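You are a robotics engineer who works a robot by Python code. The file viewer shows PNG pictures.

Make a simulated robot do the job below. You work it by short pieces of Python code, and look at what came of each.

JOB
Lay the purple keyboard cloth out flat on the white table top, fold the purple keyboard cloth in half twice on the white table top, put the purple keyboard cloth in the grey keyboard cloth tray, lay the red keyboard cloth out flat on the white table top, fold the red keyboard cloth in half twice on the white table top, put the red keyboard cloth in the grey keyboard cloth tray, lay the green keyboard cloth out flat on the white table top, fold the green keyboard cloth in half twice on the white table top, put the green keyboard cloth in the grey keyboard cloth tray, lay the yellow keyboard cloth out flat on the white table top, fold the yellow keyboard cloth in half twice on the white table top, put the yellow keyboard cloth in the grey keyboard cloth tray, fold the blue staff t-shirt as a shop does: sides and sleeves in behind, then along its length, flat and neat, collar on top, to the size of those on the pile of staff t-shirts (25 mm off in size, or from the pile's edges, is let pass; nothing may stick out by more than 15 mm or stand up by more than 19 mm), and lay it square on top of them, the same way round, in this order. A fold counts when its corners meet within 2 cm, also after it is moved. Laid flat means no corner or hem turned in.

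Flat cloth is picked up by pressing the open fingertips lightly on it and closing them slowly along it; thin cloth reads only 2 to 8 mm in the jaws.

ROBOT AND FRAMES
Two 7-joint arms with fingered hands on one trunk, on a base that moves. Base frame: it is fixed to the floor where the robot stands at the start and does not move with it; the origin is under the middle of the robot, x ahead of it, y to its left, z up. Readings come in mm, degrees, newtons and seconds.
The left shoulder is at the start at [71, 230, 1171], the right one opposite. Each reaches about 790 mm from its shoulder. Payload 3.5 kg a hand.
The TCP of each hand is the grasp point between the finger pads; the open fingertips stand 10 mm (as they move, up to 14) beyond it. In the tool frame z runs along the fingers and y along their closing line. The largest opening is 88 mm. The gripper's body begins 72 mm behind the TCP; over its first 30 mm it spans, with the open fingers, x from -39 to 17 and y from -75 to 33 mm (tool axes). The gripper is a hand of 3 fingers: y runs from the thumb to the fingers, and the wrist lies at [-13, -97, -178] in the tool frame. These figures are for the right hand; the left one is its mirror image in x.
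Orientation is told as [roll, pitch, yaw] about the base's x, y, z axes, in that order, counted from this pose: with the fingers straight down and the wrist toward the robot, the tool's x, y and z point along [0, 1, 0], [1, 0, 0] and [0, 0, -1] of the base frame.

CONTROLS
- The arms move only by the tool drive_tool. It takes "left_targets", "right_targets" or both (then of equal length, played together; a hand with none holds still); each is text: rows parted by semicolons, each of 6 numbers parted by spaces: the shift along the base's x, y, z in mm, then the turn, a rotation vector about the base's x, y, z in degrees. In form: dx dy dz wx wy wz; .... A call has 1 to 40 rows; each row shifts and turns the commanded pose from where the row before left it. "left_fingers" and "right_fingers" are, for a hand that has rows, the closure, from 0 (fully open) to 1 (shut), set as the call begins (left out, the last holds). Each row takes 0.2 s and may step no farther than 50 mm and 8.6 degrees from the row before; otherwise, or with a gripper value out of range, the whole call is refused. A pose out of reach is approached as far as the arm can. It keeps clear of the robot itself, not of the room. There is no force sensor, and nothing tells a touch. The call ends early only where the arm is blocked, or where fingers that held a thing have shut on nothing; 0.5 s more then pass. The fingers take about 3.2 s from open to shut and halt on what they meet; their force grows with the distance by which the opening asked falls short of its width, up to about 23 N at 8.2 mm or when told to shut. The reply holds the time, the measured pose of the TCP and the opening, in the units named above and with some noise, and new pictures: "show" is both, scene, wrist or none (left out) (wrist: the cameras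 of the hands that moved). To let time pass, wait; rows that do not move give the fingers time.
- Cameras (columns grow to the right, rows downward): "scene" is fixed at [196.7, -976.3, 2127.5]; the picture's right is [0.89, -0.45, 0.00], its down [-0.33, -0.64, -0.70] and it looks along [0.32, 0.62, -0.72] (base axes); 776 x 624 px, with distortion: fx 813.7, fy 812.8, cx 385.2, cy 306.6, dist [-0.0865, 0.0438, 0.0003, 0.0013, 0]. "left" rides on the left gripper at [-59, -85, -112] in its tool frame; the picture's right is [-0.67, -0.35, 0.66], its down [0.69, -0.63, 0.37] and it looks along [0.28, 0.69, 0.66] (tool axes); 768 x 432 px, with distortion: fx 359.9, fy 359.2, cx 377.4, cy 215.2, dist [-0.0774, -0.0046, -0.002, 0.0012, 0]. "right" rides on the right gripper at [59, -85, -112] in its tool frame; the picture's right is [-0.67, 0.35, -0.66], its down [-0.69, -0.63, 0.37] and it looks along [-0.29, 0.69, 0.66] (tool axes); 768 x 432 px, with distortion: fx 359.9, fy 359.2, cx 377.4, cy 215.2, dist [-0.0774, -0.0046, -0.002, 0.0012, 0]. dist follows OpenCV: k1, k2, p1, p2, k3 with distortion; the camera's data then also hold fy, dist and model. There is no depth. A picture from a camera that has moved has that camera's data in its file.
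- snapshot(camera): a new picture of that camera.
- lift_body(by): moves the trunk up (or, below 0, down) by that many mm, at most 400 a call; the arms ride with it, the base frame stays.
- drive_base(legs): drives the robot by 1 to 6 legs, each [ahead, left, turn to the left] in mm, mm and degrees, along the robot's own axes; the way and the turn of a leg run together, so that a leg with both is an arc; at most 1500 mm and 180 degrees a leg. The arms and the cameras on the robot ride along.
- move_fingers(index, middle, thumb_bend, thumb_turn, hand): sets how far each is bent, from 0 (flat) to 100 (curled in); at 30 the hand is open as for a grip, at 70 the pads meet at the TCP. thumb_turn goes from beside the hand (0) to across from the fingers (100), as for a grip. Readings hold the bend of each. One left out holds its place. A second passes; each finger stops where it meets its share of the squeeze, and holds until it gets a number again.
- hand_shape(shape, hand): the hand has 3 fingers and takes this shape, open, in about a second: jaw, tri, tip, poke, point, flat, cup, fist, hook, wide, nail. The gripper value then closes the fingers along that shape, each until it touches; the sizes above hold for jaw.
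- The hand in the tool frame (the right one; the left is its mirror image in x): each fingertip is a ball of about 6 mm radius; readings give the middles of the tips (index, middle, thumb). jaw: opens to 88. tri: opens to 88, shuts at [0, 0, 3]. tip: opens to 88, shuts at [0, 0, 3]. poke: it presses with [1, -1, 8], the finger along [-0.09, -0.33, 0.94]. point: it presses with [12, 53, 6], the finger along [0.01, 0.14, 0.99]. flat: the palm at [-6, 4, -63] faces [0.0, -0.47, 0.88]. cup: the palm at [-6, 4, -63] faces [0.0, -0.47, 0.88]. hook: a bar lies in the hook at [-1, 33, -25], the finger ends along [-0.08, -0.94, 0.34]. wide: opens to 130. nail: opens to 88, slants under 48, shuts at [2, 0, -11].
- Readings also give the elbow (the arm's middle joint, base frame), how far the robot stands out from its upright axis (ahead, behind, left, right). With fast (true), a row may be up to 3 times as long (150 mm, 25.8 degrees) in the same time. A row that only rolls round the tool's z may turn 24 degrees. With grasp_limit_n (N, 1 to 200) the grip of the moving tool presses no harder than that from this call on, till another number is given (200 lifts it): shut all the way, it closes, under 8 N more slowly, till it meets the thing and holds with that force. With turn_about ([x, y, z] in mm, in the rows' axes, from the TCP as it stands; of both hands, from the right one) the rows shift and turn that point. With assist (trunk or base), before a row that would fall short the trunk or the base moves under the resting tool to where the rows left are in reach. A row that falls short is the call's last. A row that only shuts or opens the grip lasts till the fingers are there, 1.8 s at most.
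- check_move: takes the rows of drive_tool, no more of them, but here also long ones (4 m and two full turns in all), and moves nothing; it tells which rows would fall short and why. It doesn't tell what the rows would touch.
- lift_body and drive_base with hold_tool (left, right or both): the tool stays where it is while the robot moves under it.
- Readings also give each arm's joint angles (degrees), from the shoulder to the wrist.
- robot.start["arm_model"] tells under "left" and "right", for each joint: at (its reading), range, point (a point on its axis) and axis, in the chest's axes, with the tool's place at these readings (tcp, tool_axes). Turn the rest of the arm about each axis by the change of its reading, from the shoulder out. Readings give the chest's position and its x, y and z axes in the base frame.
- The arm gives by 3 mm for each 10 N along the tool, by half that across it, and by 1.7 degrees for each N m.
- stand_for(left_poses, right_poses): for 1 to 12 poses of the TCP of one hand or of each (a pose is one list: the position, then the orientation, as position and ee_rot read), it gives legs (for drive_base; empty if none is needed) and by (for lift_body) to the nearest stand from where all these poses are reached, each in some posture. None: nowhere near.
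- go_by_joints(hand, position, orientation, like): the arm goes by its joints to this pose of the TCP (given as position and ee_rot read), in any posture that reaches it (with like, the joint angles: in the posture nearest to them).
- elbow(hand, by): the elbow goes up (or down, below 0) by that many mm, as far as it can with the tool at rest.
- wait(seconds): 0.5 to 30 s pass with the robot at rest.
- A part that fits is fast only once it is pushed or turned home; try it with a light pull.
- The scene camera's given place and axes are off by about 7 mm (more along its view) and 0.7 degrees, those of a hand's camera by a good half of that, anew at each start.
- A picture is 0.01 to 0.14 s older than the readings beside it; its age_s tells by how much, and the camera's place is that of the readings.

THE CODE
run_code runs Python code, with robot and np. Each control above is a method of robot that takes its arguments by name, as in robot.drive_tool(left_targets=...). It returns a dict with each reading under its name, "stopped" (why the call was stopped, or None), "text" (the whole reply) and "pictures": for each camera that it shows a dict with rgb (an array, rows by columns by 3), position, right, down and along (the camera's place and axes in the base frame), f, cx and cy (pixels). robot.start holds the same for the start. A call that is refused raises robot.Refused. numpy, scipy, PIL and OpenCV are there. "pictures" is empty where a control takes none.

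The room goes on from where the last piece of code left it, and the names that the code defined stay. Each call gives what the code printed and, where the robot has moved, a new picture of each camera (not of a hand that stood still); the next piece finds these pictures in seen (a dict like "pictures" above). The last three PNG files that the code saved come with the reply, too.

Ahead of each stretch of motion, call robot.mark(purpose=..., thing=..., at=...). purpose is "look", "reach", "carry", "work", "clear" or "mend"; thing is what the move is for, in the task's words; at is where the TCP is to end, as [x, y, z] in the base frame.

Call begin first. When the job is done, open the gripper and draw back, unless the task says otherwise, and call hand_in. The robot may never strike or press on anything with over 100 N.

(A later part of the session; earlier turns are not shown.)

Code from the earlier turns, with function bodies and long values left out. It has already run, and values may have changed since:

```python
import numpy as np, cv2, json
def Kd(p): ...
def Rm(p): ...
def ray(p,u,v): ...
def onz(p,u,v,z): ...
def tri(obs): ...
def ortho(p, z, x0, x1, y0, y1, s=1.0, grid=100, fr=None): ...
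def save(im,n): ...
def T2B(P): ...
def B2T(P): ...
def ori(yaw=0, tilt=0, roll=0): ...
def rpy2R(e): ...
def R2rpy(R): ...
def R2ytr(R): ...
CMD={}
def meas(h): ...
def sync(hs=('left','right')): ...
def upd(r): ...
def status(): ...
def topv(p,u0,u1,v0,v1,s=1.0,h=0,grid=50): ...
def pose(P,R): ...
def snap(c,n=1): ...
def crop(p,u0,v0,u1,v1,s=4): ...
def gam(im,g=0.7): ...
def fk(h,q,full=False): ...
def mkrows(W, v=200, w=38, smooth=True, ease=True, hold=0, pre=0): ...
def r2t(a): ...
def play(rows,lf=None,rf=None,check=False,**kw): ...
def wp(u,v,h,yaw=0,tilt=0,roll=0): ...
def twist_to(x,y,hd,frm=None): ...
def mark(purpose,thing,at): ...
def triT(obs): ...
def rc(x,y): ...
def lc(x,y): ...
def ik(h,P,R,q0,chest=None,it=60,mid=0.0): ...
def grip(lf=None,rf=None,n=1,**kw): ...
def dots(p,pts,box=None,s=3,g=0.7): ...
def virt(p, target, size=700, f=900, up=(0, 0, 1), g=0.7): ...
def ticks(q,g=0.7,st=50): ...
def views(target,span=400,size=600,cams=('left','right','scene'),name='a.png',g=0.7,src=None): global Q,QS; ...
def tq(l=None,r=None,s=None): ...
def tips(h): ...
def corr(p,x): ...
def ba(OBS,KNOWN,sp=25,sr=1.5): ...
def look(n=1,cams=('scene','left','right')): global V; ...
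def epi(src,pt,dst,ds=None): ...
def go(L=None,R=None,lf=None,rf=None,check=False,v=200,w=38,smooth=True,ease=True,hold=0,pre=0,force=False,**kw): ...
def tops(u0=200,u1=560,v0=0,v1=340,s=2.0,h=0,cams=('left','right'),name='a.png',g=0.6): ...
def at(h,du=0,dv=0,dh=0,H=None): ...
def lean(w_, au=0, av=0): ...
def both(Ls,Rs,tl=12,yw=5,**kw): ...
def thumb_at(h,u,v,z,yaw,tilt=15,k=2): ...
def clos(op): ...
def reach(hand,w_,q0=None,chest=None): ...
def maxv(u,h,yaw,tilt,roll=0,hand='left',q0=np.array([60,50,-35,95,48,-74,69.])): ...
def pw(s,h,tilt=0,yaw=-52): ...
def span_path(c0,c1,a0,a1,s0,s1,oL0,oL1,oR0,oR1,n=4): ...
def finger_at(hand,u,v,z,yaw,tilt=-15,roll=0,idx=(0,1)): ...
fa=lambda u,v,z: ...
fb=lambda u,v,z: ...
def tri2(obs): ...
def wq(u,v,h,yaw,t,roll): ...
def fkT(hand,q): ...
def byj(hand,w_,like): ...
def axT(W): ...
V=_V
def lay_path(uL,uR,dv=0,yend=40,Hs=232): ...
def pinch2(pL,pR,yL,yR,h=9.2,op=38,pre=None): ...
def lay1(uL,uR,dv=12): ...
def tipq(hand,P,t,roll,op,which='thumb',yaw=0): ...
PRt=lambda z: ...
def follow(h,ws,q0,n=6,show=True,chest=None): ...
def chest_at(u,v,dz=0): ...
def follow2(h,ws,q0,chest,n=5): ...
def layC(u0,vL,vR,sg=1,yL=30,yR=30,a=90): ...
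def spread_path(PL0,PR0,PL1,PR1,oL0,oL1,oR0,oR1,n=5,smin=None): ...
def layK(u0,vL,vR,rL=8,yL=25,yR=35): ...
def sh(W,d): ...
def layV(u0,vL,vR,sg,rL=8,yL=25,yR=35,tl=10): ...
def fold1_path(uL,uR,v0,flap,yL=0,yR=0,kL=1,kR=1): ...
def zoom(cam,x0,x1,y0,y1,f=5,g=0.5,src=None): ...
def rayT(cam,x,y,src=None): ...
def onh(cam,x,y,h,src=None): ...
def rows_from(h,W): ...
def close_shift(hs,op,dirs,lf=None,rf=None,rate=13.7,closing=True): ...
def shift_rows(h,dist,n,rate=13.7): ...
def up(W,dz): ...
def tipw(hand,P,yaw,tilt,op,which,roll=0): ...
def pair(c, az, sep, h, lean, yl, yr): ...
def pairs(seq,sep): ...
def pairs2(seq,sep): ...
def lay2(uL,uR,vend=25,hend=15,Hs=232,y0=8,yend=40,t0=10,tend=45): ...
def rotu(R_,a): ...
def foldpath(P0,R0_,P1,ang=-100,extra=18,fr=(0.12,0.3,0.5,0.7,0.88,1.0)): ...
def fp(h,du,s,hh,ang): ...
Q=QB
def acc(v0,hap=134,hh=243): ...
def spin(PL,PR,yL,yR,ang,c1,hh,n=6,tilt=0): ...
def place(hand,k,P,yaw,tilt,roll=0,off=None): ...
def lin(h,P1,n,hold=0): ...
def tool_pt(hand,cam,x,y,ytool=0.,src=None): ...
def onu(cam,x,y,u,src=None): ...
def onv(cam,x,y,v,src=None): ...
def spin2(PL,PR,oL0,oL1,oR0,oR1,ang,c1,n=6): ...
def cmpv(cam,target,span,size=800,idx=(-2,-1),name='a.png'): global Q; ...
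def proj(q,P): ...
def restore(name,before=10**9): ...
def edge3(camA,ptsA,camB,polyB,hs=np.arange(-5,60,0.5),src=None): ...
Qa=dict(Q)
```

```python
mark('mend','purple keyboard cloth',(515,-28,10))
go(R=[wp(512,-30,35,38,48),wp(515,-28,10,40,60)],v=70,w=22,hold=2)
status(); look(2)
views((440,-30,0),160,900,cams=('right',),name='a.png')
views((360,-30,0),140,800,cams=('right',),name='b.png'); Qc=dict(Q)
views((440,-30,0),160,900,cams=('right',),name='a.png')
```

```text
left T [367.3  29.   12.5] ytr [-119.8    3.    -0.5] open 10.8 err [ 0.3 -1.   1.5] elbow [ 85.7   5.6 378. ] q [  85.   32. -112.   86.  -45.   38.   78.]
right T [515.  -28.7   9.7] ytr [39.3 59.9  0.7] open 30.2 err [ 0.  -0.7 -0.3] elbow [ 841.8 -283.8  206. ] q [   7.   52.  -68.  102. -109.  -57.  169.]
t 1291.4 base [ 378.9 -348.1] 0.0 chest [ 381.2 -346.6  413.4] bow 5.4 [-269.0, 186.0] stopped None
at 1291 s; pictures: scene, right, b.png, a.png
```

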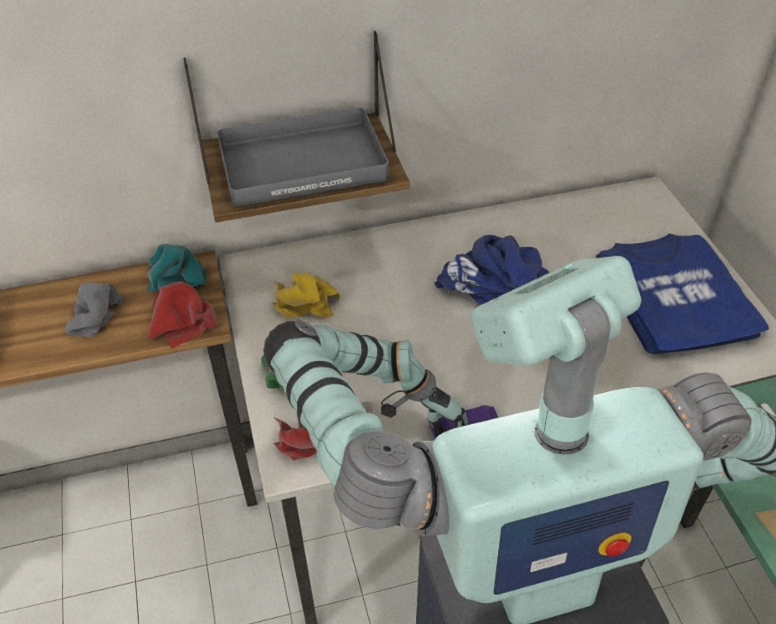

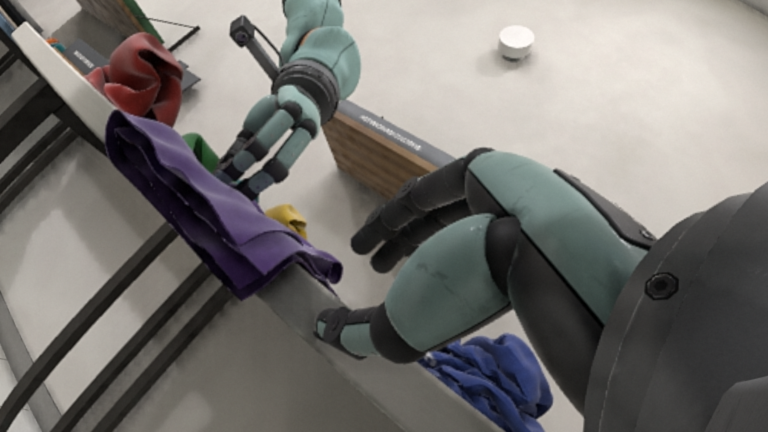

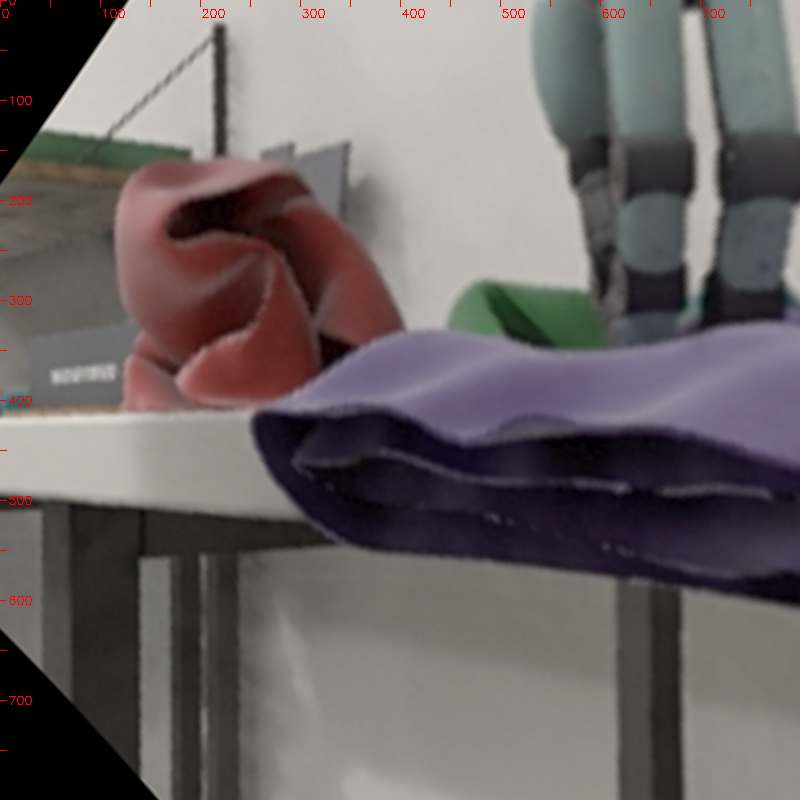

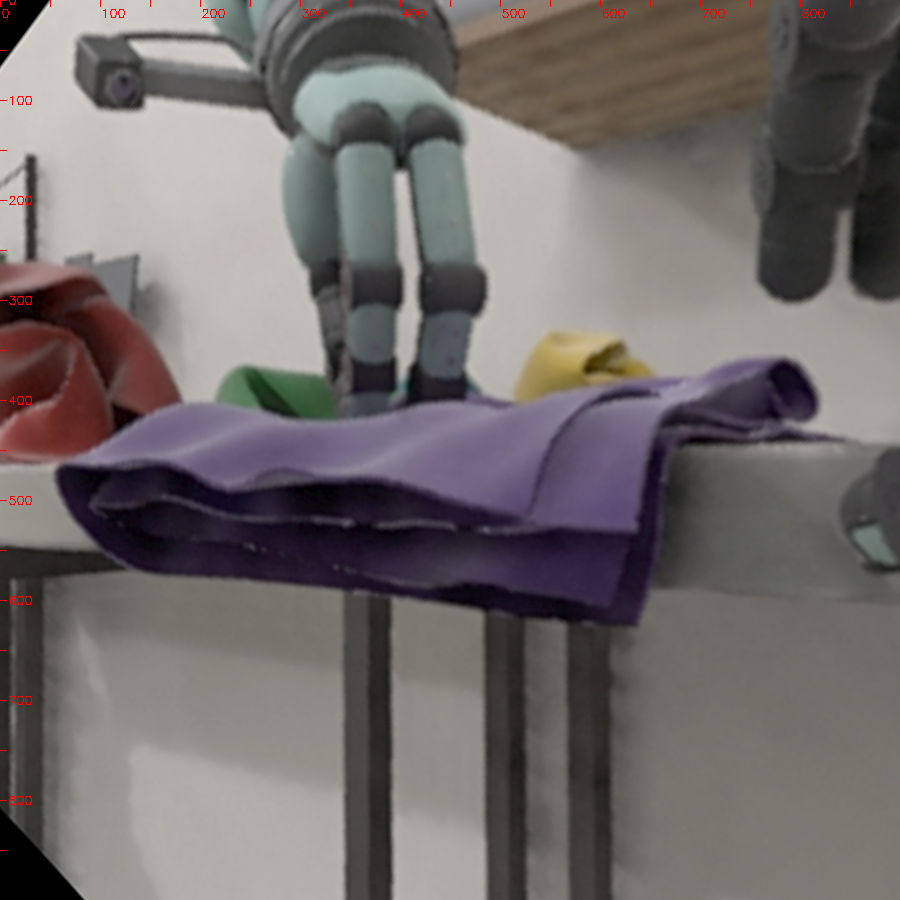

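```python
for nm,a,b in [('L4',(378,530),(531,515)),('L3',(465,562),(636,531)),('L1',(458,585),(640,626)),('L2',(458,585),(612,604)),('farbottom',(623,267),(845,439)),('fartop',(582,235),(818,405))]:
    print(nm,triT([(Qa['right'],*a),(Q['right'],*b)]))
SS={'a':Qa['right'],'b':Q['right']}
print('L4 near hem'); edge3('b',[(480,505),(420,487),(360,478),(280,472),(230,490),(160,465),(60,467)],'a',[(-150,365),(0,405),(80,432),(135,440),(200,472),(290,505),(378,530)],hs=np.arange(-20,10,0.1),src=SS)
for p in [(480,523),(420,525),(350,524),(250,520),(95,507)]: print('L3',onv('b',*p,-45,SS).round(1))
for p in [(480,505),(420,487),(360,478),(280,472),(230,490),(160,465),(60,467),(130,567)]: print('L4',onv('b',*p,-43,SS).round(1))
```

```text
L4 (array([464. , -38.8, -10.8]), [0.1, 0.1])
L3 (array([482. , -37.8, -12.8]), [0.0, 0.0])
L1 (array([477.3, -28.8, -28. ]), [0.1, 0.1])
L2 (array([477.7, -34.4, -23.8]), [1.7, 1.7])
farbottom (array([480. ,  63.2,   4.5]), [2.9, 2.9])
fartop (array([470.9,  64.2,  11.8]), [0.2, 0.2])
L4 near hem
(480, 505) [456.3 -42.2  -9.3] 5.6
(420, 487) [443.2 -41.7  -6.5] 7.2
(360, 478) [437.5 -50.2  -5. ] 19.7
(280, 472) [405.3 -39.3  -3.8] 10.8
(230, 490) [393.8 -42.1  -7.3] 3.4
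(160, 465) [378.  -47.3  -2.3] 5.0
(60, 467) [339.2 -46.7  -2.4] 2.5
L3 [458.5 -45.  -12. ]
L3 [446.1 -45.  -12.7]
L3 [430.  -45.  -12.9]
L3 [403.4 -45.  -12.9]
L3 [350.8 -45.  -11.3]
L4 [457.  -43.   -9.3]
L4 [444.4 -43.   -6.5]
L4 [430.4 -43.   -5. ]
L4 [409.6 -43.   -3.8]
L4 [394.9 -43.   -7.3]
L4 [371.9 -43.   -2.2]
L4 [332.8 -43.   -2.3]
L4 [361.3 -43.  -24. ]
at 1291 s; pictures: none, as the robot has not moved
```

```python
TW=lambda P: tipw('right',P,40,60,30,'thumb')
W0=[TW((505,-40,6)),TW((477,-36,6))]; W1=[TW((476,-33,-12.5))]; W2=[TW((453,-33,-12.5))]
mark('mend','purple keyboard cloth',W2[0])
if go(R=W0+W1+W2,check=True):
    go(R=W0,v=50); go(R=W1,v=30,hold=1); print(tips('right')); look(1)
    views((465,-30,-5),100,800,cams=('right',),name='a.png')
```

```text
4 rows: every row is in reach
[[458.6 -19.   22.6]
 [468.9  -9.7  23.7]
 [475.6 -32.2 -13.7]]
at 1295 s; pictures: scene, right, a.png
```

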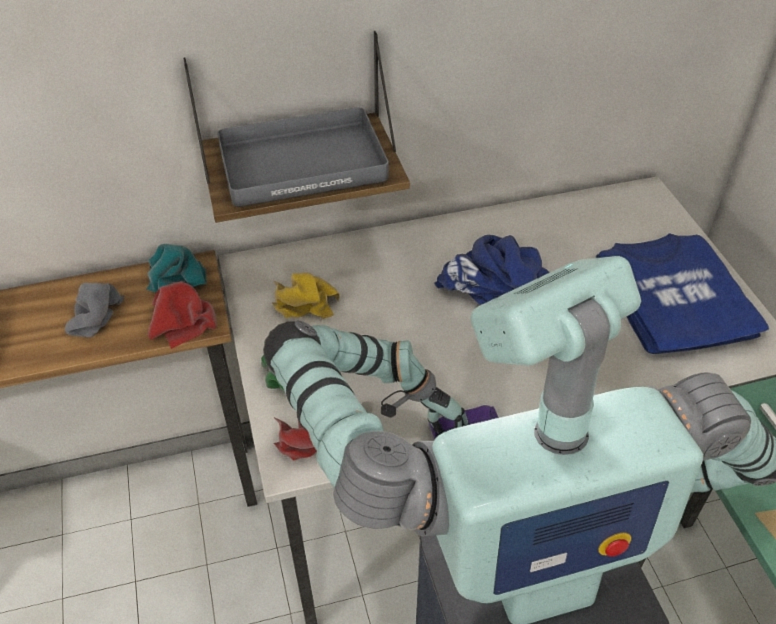

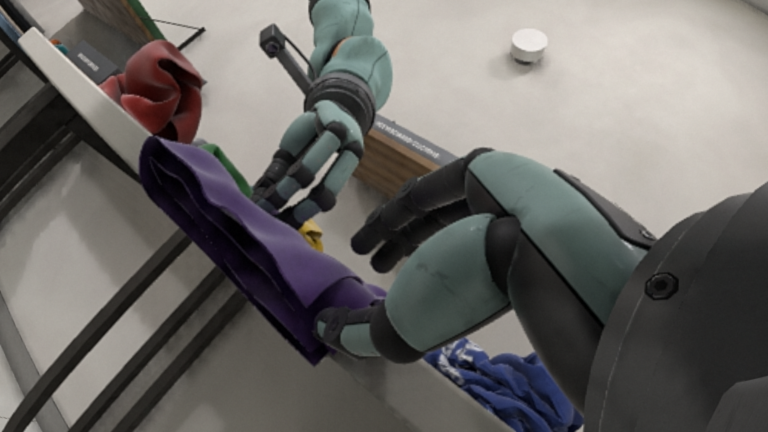

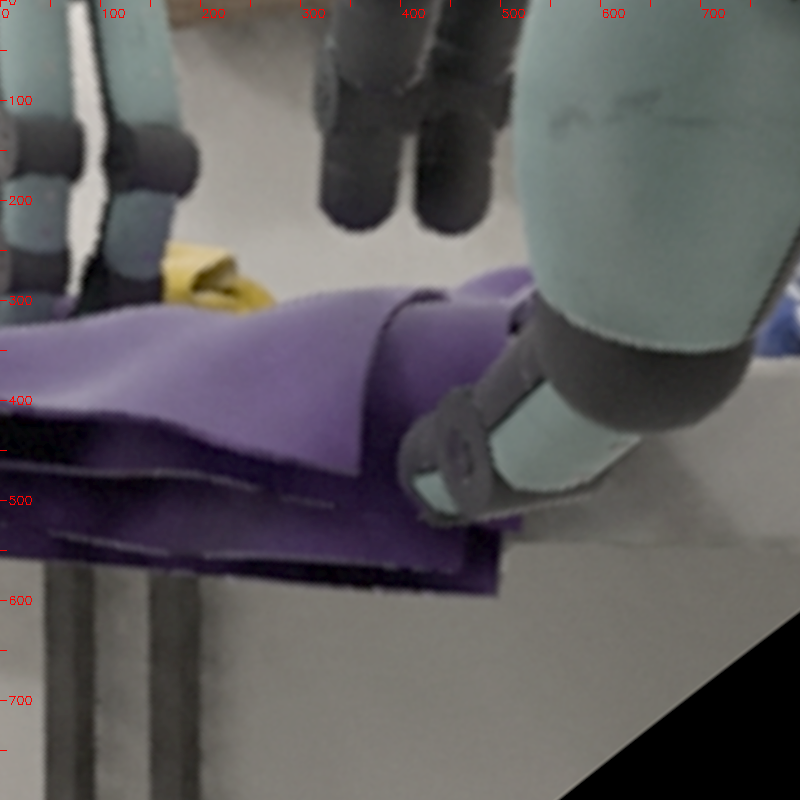

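```python
go(R=[at('right',0,5,-1.5)],v=20); go(R=[at('right',-20,0,0)],v=25,hold=2)
print(tips('right')); look(1)
views((455,-30,-5),110,800,cams=('right',),name='a.png')
```

```text
[[438.2 -14.4  21.6]
 [448.6  -5.2  22.7]
 [455.2 -27.7 -14.7]]
at 1297 s; pictures: scene, right, a.png
```

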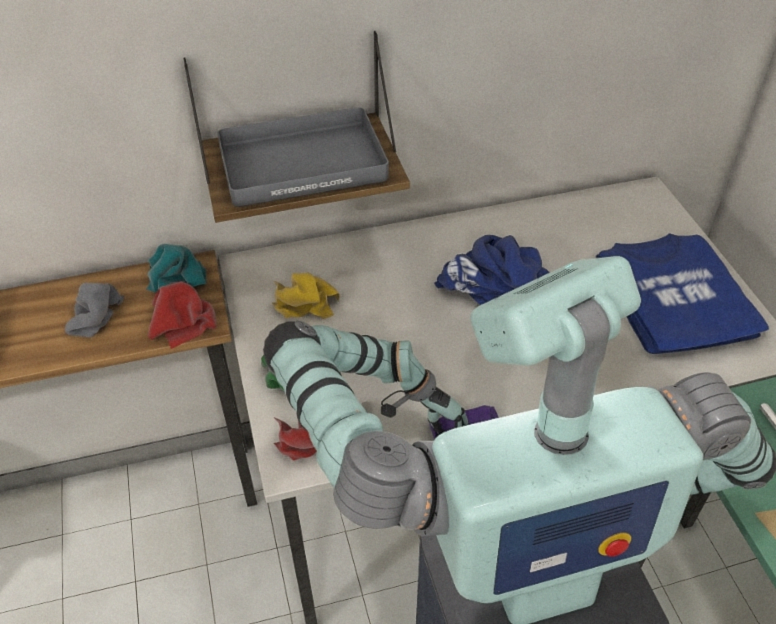

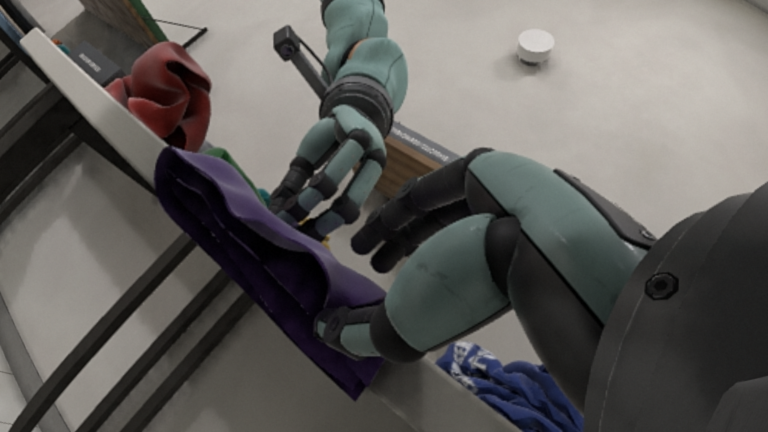

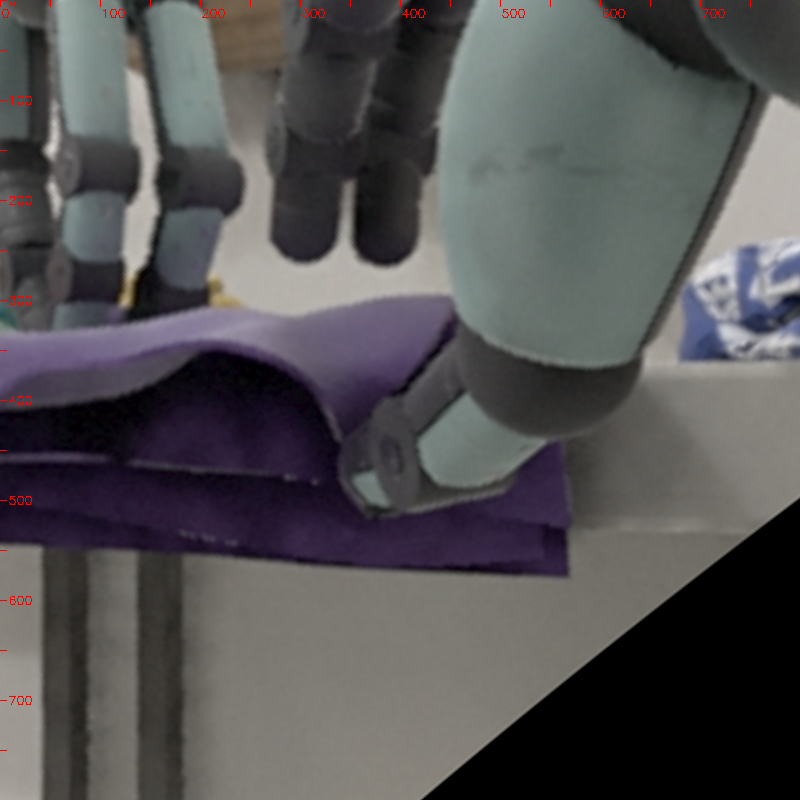

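```python
TW2=lambda P,y=58,t=66: tipw('right',P,y,t,30,'thumb')
W=[TW2((466,-28,-14),46,62),TW2((474,-26,-17))]; W2=[TW2((456,-26,-17.5))]
if go(R=W+W2,check=True):
    go(R=W,v=25,w=15,hold=2); print(tips('right')); look(1)
    views((455,-30,-5),110,800,cams=('right',),name='a.png')
```

```text
4 rows: right hand would fall short: row 3 (row 3: joint 7 at its end (1 is at the shoulder); short by 4.0 mm and 7.0 degrees; another posture of the arm reaches the last pose; with assist the robot looks for a place from which the rows are in reach)
at 1297 s; pictures: scene
```

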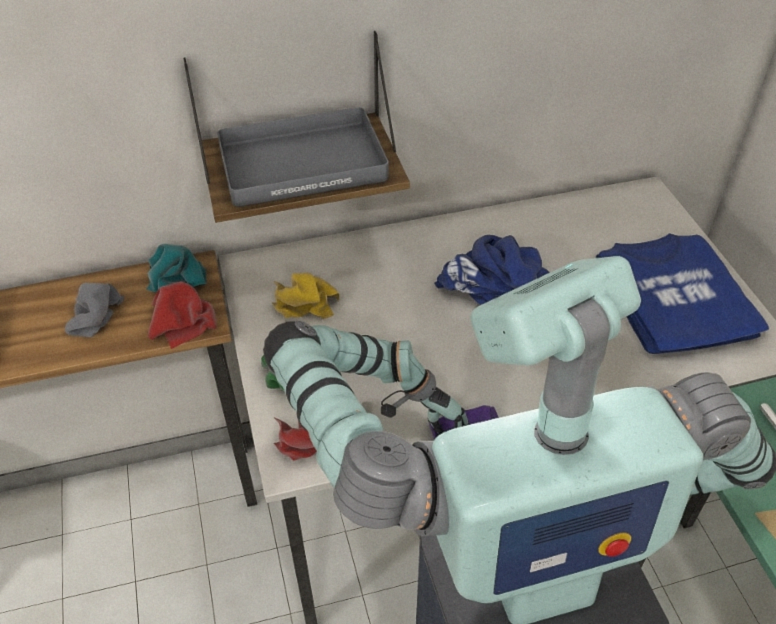

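```python
go(R=[at('right',5,1.5,-4.5)],v=15,hold=3); print(tips('right')); look(1)
views((455,-30,-5),110,800,cams=('right',),name='a.png')
```

```text
[[443.4 -13.5  16.7]
 [453.8  -4.2  17.8]
 [460.5 -26.7 -19.6]]
at 1299 s; pictures: scene, right, a.png
```

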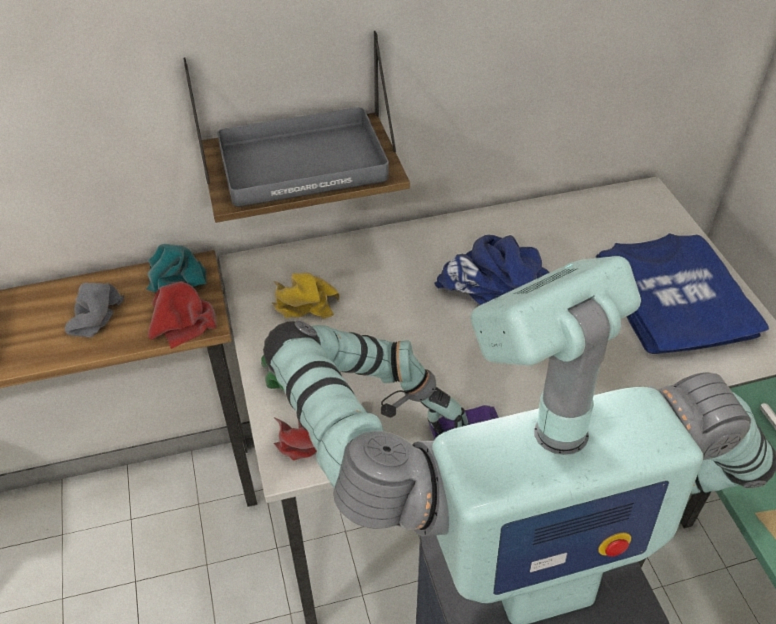

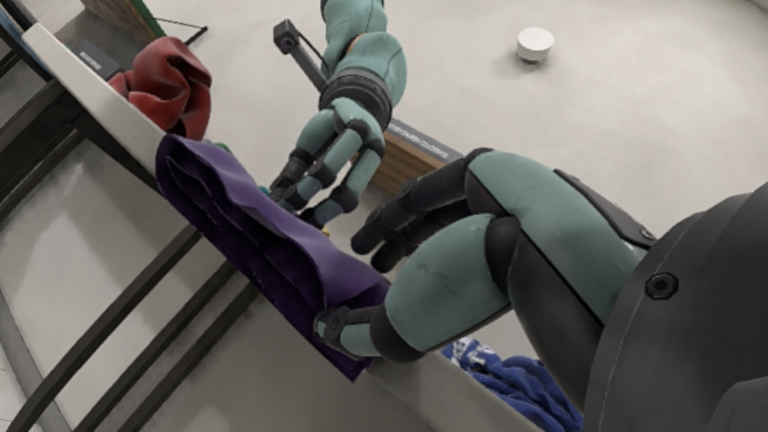

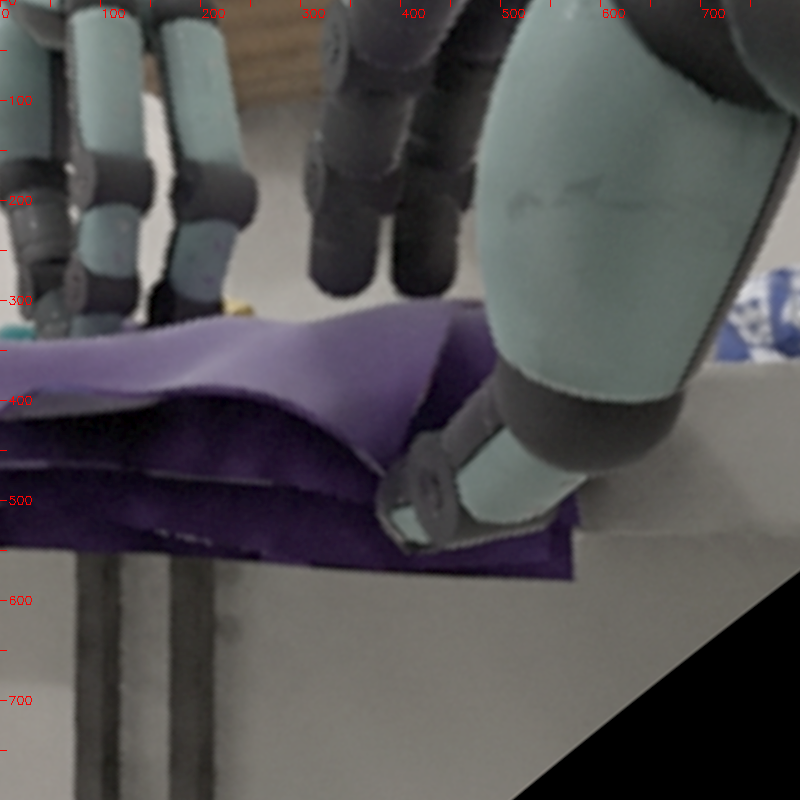

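```python
TW3=lambda P,y=25,t=60: tipw('right',P,y,t,30,'thumb')
W=[TW((470,-31,-12)),TW((476,-45,-6)),TW((465,-58,-8)),TW3((420,-57,-11))]
if go(R=W+[TW3((416,-32,-11)),TW3((416,-36,-2)),TW3((432,-36,-2))],check=True):
    go(R=W,v=45,w=15,hold=2); status(); print(tips('right')); look(1)
    views((430,-40,-8),130,900,cams=('right',),name='a.png')
```

```text
6 rows: right hand would fall short: row 2, 3, 4 (row 2: the arm would meet the robot's body; short by 17.0 mm and 1.0 degrees; the last pose is in reach with the trunk moved by -50.0 mm; with assist the robot looks for a place from which the rows are in reach)
at 1299 s; pictures: scene
```

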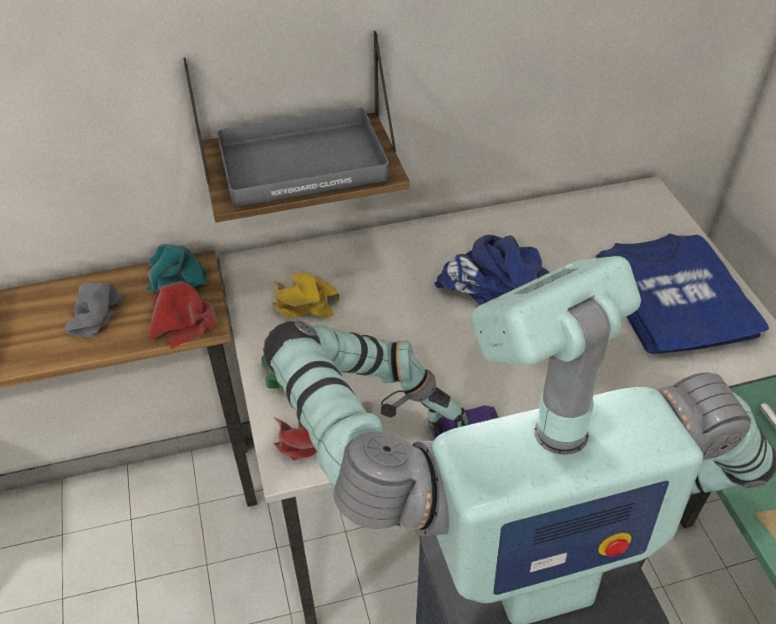

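```python
go(R=[TW((470,-30,-12)),TW((480,-36,-4)),TW((496,-40,0))],v=40)
go(L=at('left',H=26),v=40)
upd(robot.drive_base(legs=[[-42,0,0]],hold_tool='both')); sync()
status(); look(1); Vb=V
go(L=wp(365,28,11,-120,3),v=30,hold=1)
W=[TW((470,-58,-6)),TW3((420,-57,-11))]
if go(R=W+[TW3((416,-32,-11)),TW3((416,-36,-2)),TW3((432,-36,-2))],check=True):
    go(R=W,v=55,w=15,hold=2); status(); print(tips('right')); look(1)
    views((430,-40,-8),130,900,cams=('right',),name='a.png',src=Vb); Qa=dict(Q)
    views((430,-40,-8),130,900,cams=('right',),name='b.png')
```

```text
left T [367.   31.   25.8] ytr [-119.8    3.    -0.2] open 21.6 err [0. 0. 0.] elbow [ 93.8 -33.5 379. ] q [  85.   31. -109.   77.  -44.   48.   71.]
right T [490.4 -31.2  18.7] ytr [39.3 59.8  0.7] open 30.2 err [0. 0. 0.] elbow [ 827.9 -300.   196. ] q [  12.   49.  -67.  101. -106.  -51.  165.]
t 1303.1 base [ 380.7 -386.7] -0.2 chest [ 381.  -386.1  413.3] bow 5.5 [-269.0, 185.0] stopped None
6 rows: right hand would fall short: row 4 (row 4: the arm would meet the robot's body; short by 4.0 mm and 2.0 degrees; another posture of the arm reaches the last pose; with assist the robot looks for a place from which the rows are in reach)
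at 1305 s; pictures: scene, right, left
```

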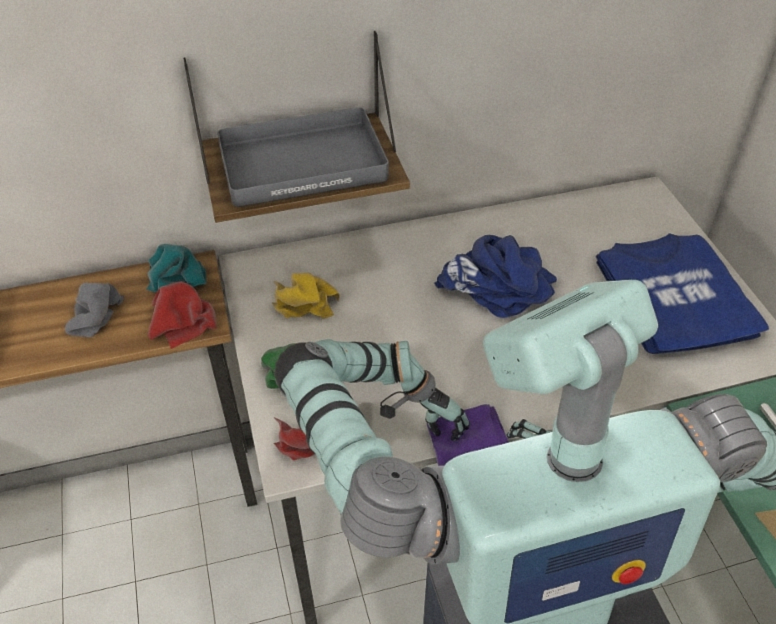

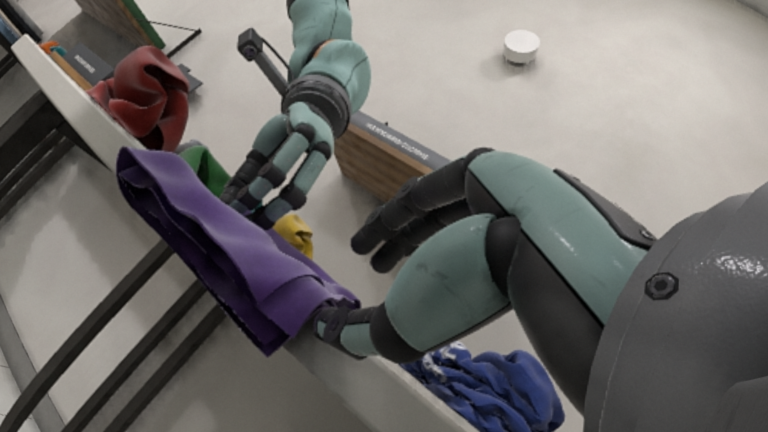

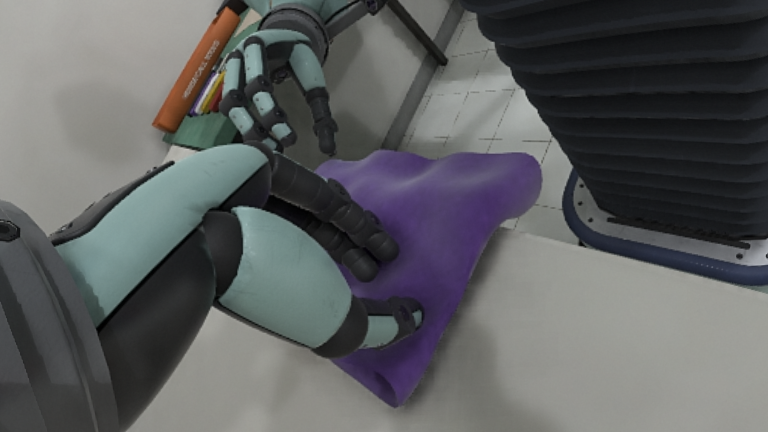

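```python
W=[TW((478,-54,-4)),TW((455,-56,-9)),TW((424,-55,-11))]
if go(R=W+[TW((416,-32,-11)),TW((416,-36,-2)),TW((432,-36,-2))],check=True):
    look(1); Vb=V
    go(R=W,v=55,w=15,hold=2); status(); print(tips('right')); look(1)
    views((430,-40,-8),130,850,cams=('right',),name='a.png',src=Vb); Qa=dict(Q)
    views((430,-40,-8),130,850,cams=('right',),name='b.png')
```

```text
5 rows: every row is in reach
left T [365.6  27.2  13.1] ytr [-119.8    2.8   -0.1] open 20.4 err [ 0.6 -0.8  2.1] elbow [ 95.2 -35.3 369. ] q [  84.   30. -110.   76.  -44.   47.   71.]
right T [417.9 -48.7   9.3] ytr [40.  60.2 -0.2] open 30.2 err [ 0. -1.  1.] elbow [ 781.8 -304.6  158. ] q [  11.   38.  -68.   98. -104.  -48.  154.]
t 1306.8 base [ 380.8 -386.7] -0.2 chest [ 380.9 -387.8  413.4] bow 5.4 [-269.0, 185.0] stopped None
[[406.  -41.9  25. ]
 [416.3 -32.7  26.3]
 [423.1 -54.9 -11.3]]
at 1307 s; pictures: scene, right, a.png, b.png
```

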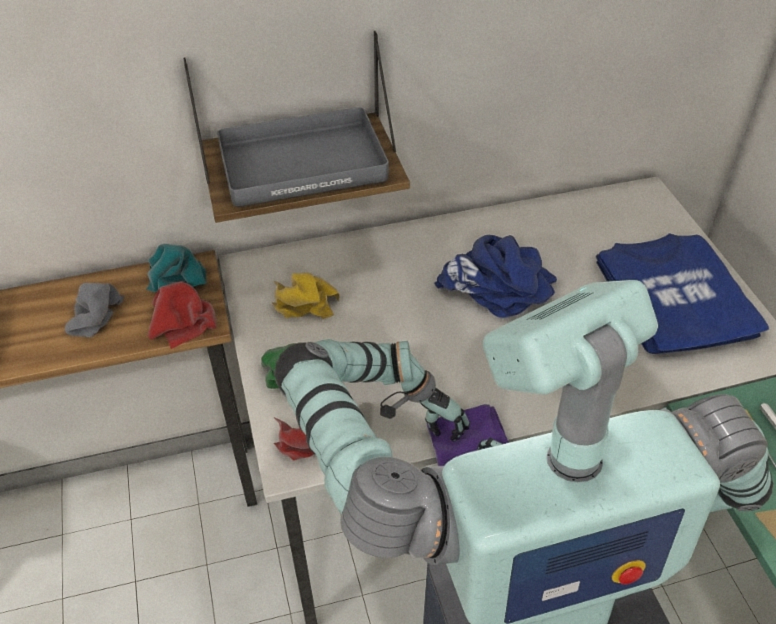

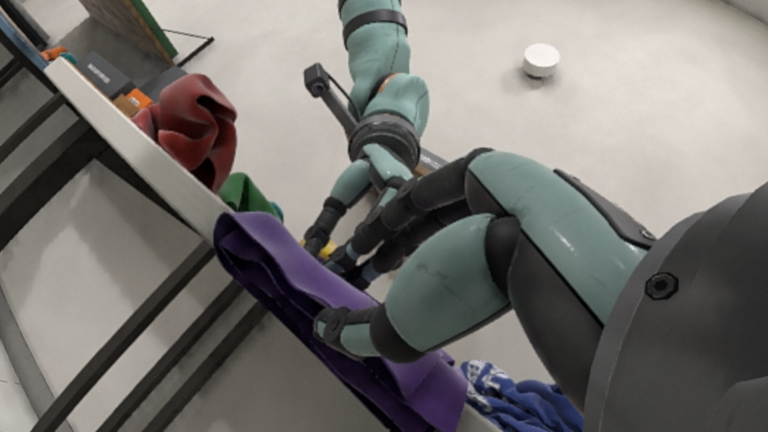

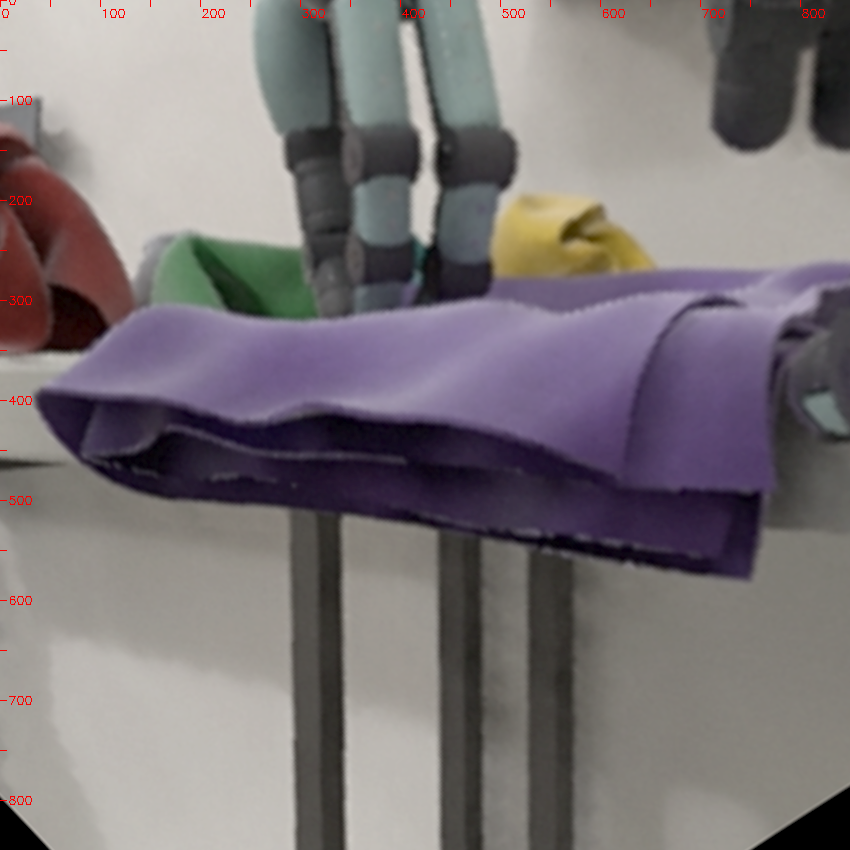

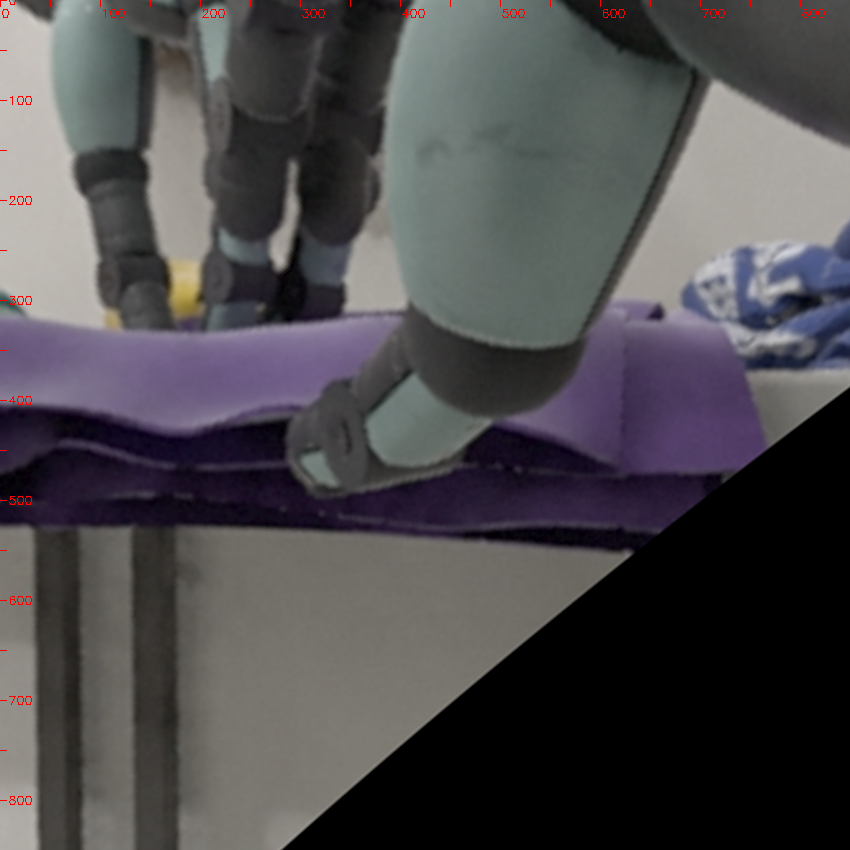

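```python
go(R=[at('right',-3,14,-0.7),at('right',-5,24,1.5)],v=20,hold=2); print(tips('right')); look(1)
views((430,-40,-8),130,850,cams=('right',),name='a.png')
```

```text
[[401.2 -17.7  26.4]
 [411.6  -8.4  27.7]
 [418.3 -30.6  -9.9]]
at 1309 s; pictures: scene, right, a.png
```

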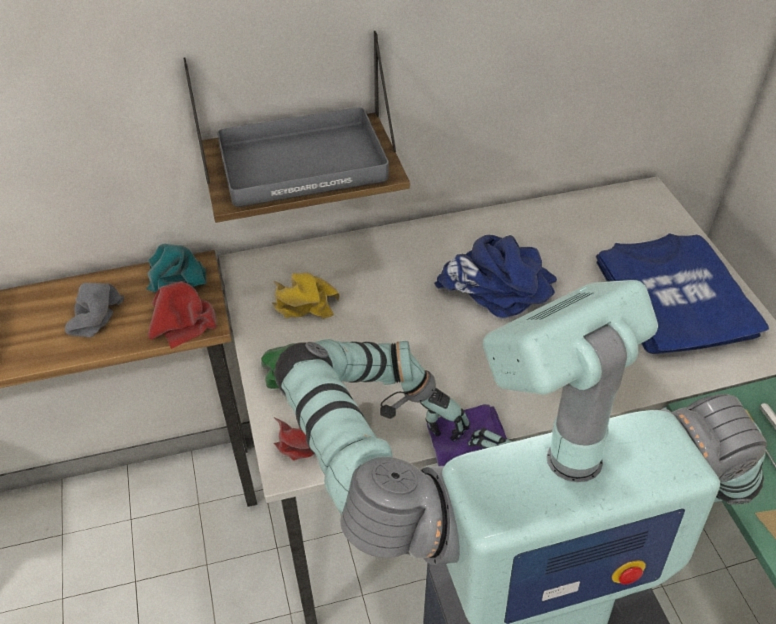

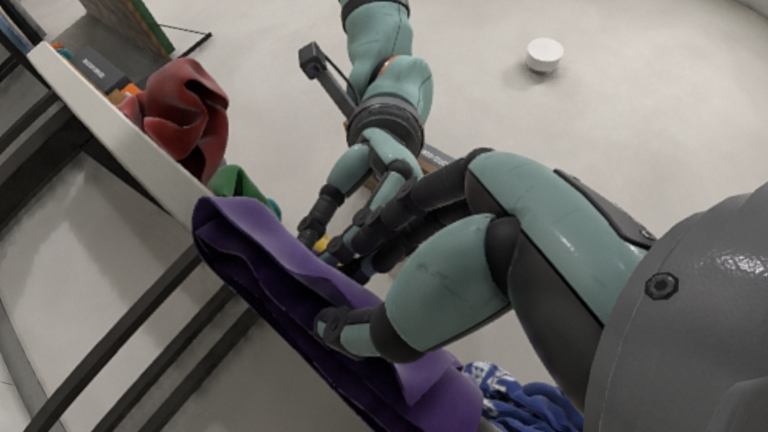

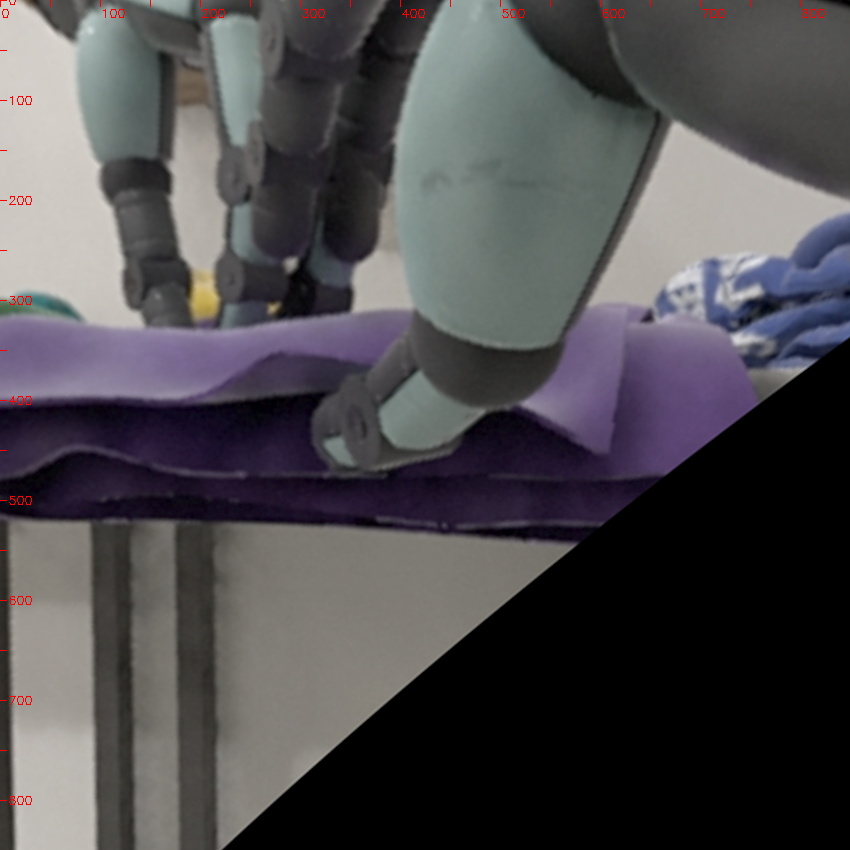

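```python
go(R=[at('right',-1,4,4)],v=15)
rr=shift_rows('right',-14,8)+np.vstack([lin('right',B2T(CMD['right'][0])+[0,-1,9],5,3)])
play({'right':rr},None,1.0); status(); print(tips('right')); look(1)
views((430,-35,0),130,850,cams=('right','scene'),name='a.png')
```

```text
left T [365.5  27.1  13.1] ytr [-119.8    2.8   -0.1] open 20.5 err [ 0.5 -0.9  2.1] elbow [ 95.2 -35.3 369. ] q [  84.   30. -110.   76.  -44.   47.   71.]
right T [416.3 -26.7  12.8] ytr [40.  60.3 -0.2] open 0.0 err [-0.1 -0.7  2.1] elbow [ 777.8 -290.1  159. ] q [  14.   37.  -68.   97. -104.  -46.  154.]
t 1311.9 base [ 380.8 -386.7] -0.2 chest [ 380.8 -387.9  413.4] bow 5.4 [-269.0, 185.0] stopped None
[[410.5 -27.3  12.7]
 [421.5 -17.4  11.1]
 [414.7 -27.2   4.7]]
at 1312 s; pictures: scene, right, a.png
```

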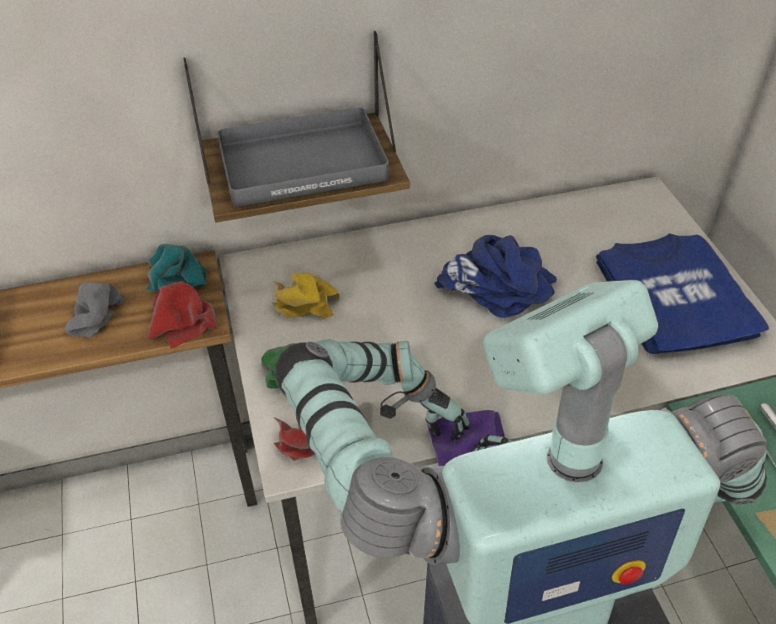

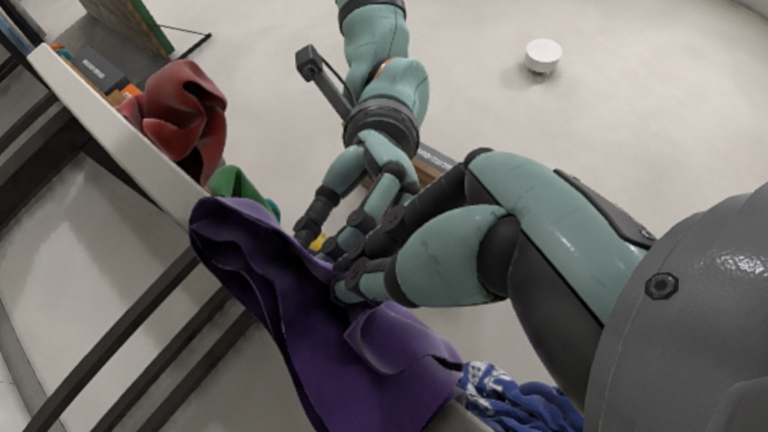

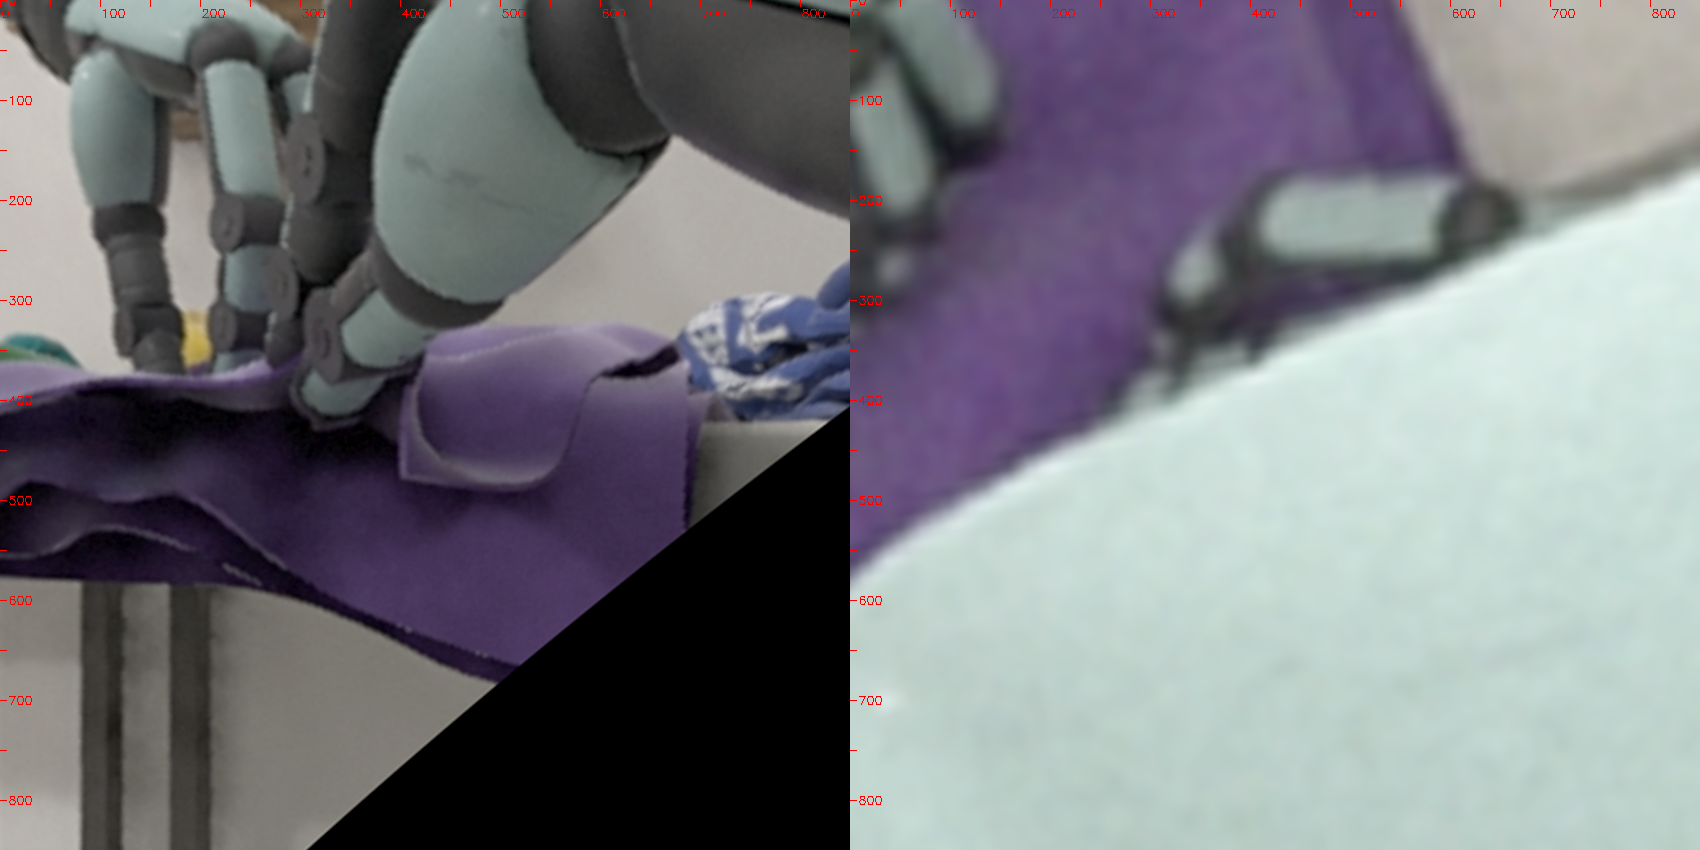

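```python
go(R=[at('right',1,-1,9),at('right',15,-2,10)],v=15,hold=2); status(); print(tips('right')); look(2)
views((410,-20,0),190,600,name='a.png')
views((410,-35,0),170,900,cams=('right',),name='b.png')
```

```text
left T [365.5  27.4  13.1] ytr [-119.8    2.8   -0.1] open 20.5 err [ 0.5 -0.6  2.1] elbow [ 95.2 -35.3 369. ] q [  84.   30. -110.   76.  -44.   47.   71.]
right T [431.  -28.6  21.2] ytr [40.  60.2 -0.2] open 0.0 err [-0.4 -0.5  0.5] elbow [ 791.9 -294.3  167. ] q [  13.   40.  -67.  100. -103.  -46.  154.]
t 1314.9 base [ 380.7 -386.7] -0.2 chest [ 380.8 -387.6  413.4] bow 5.4 [-269.0, 185.0] stopped None
[[423.5 -28.6  21.6]
 [437.3 -20.9  18.6]
 [428.9 -28.   15.8]]
at 1315 s; pictures: scene, right, a.png, b.png
```

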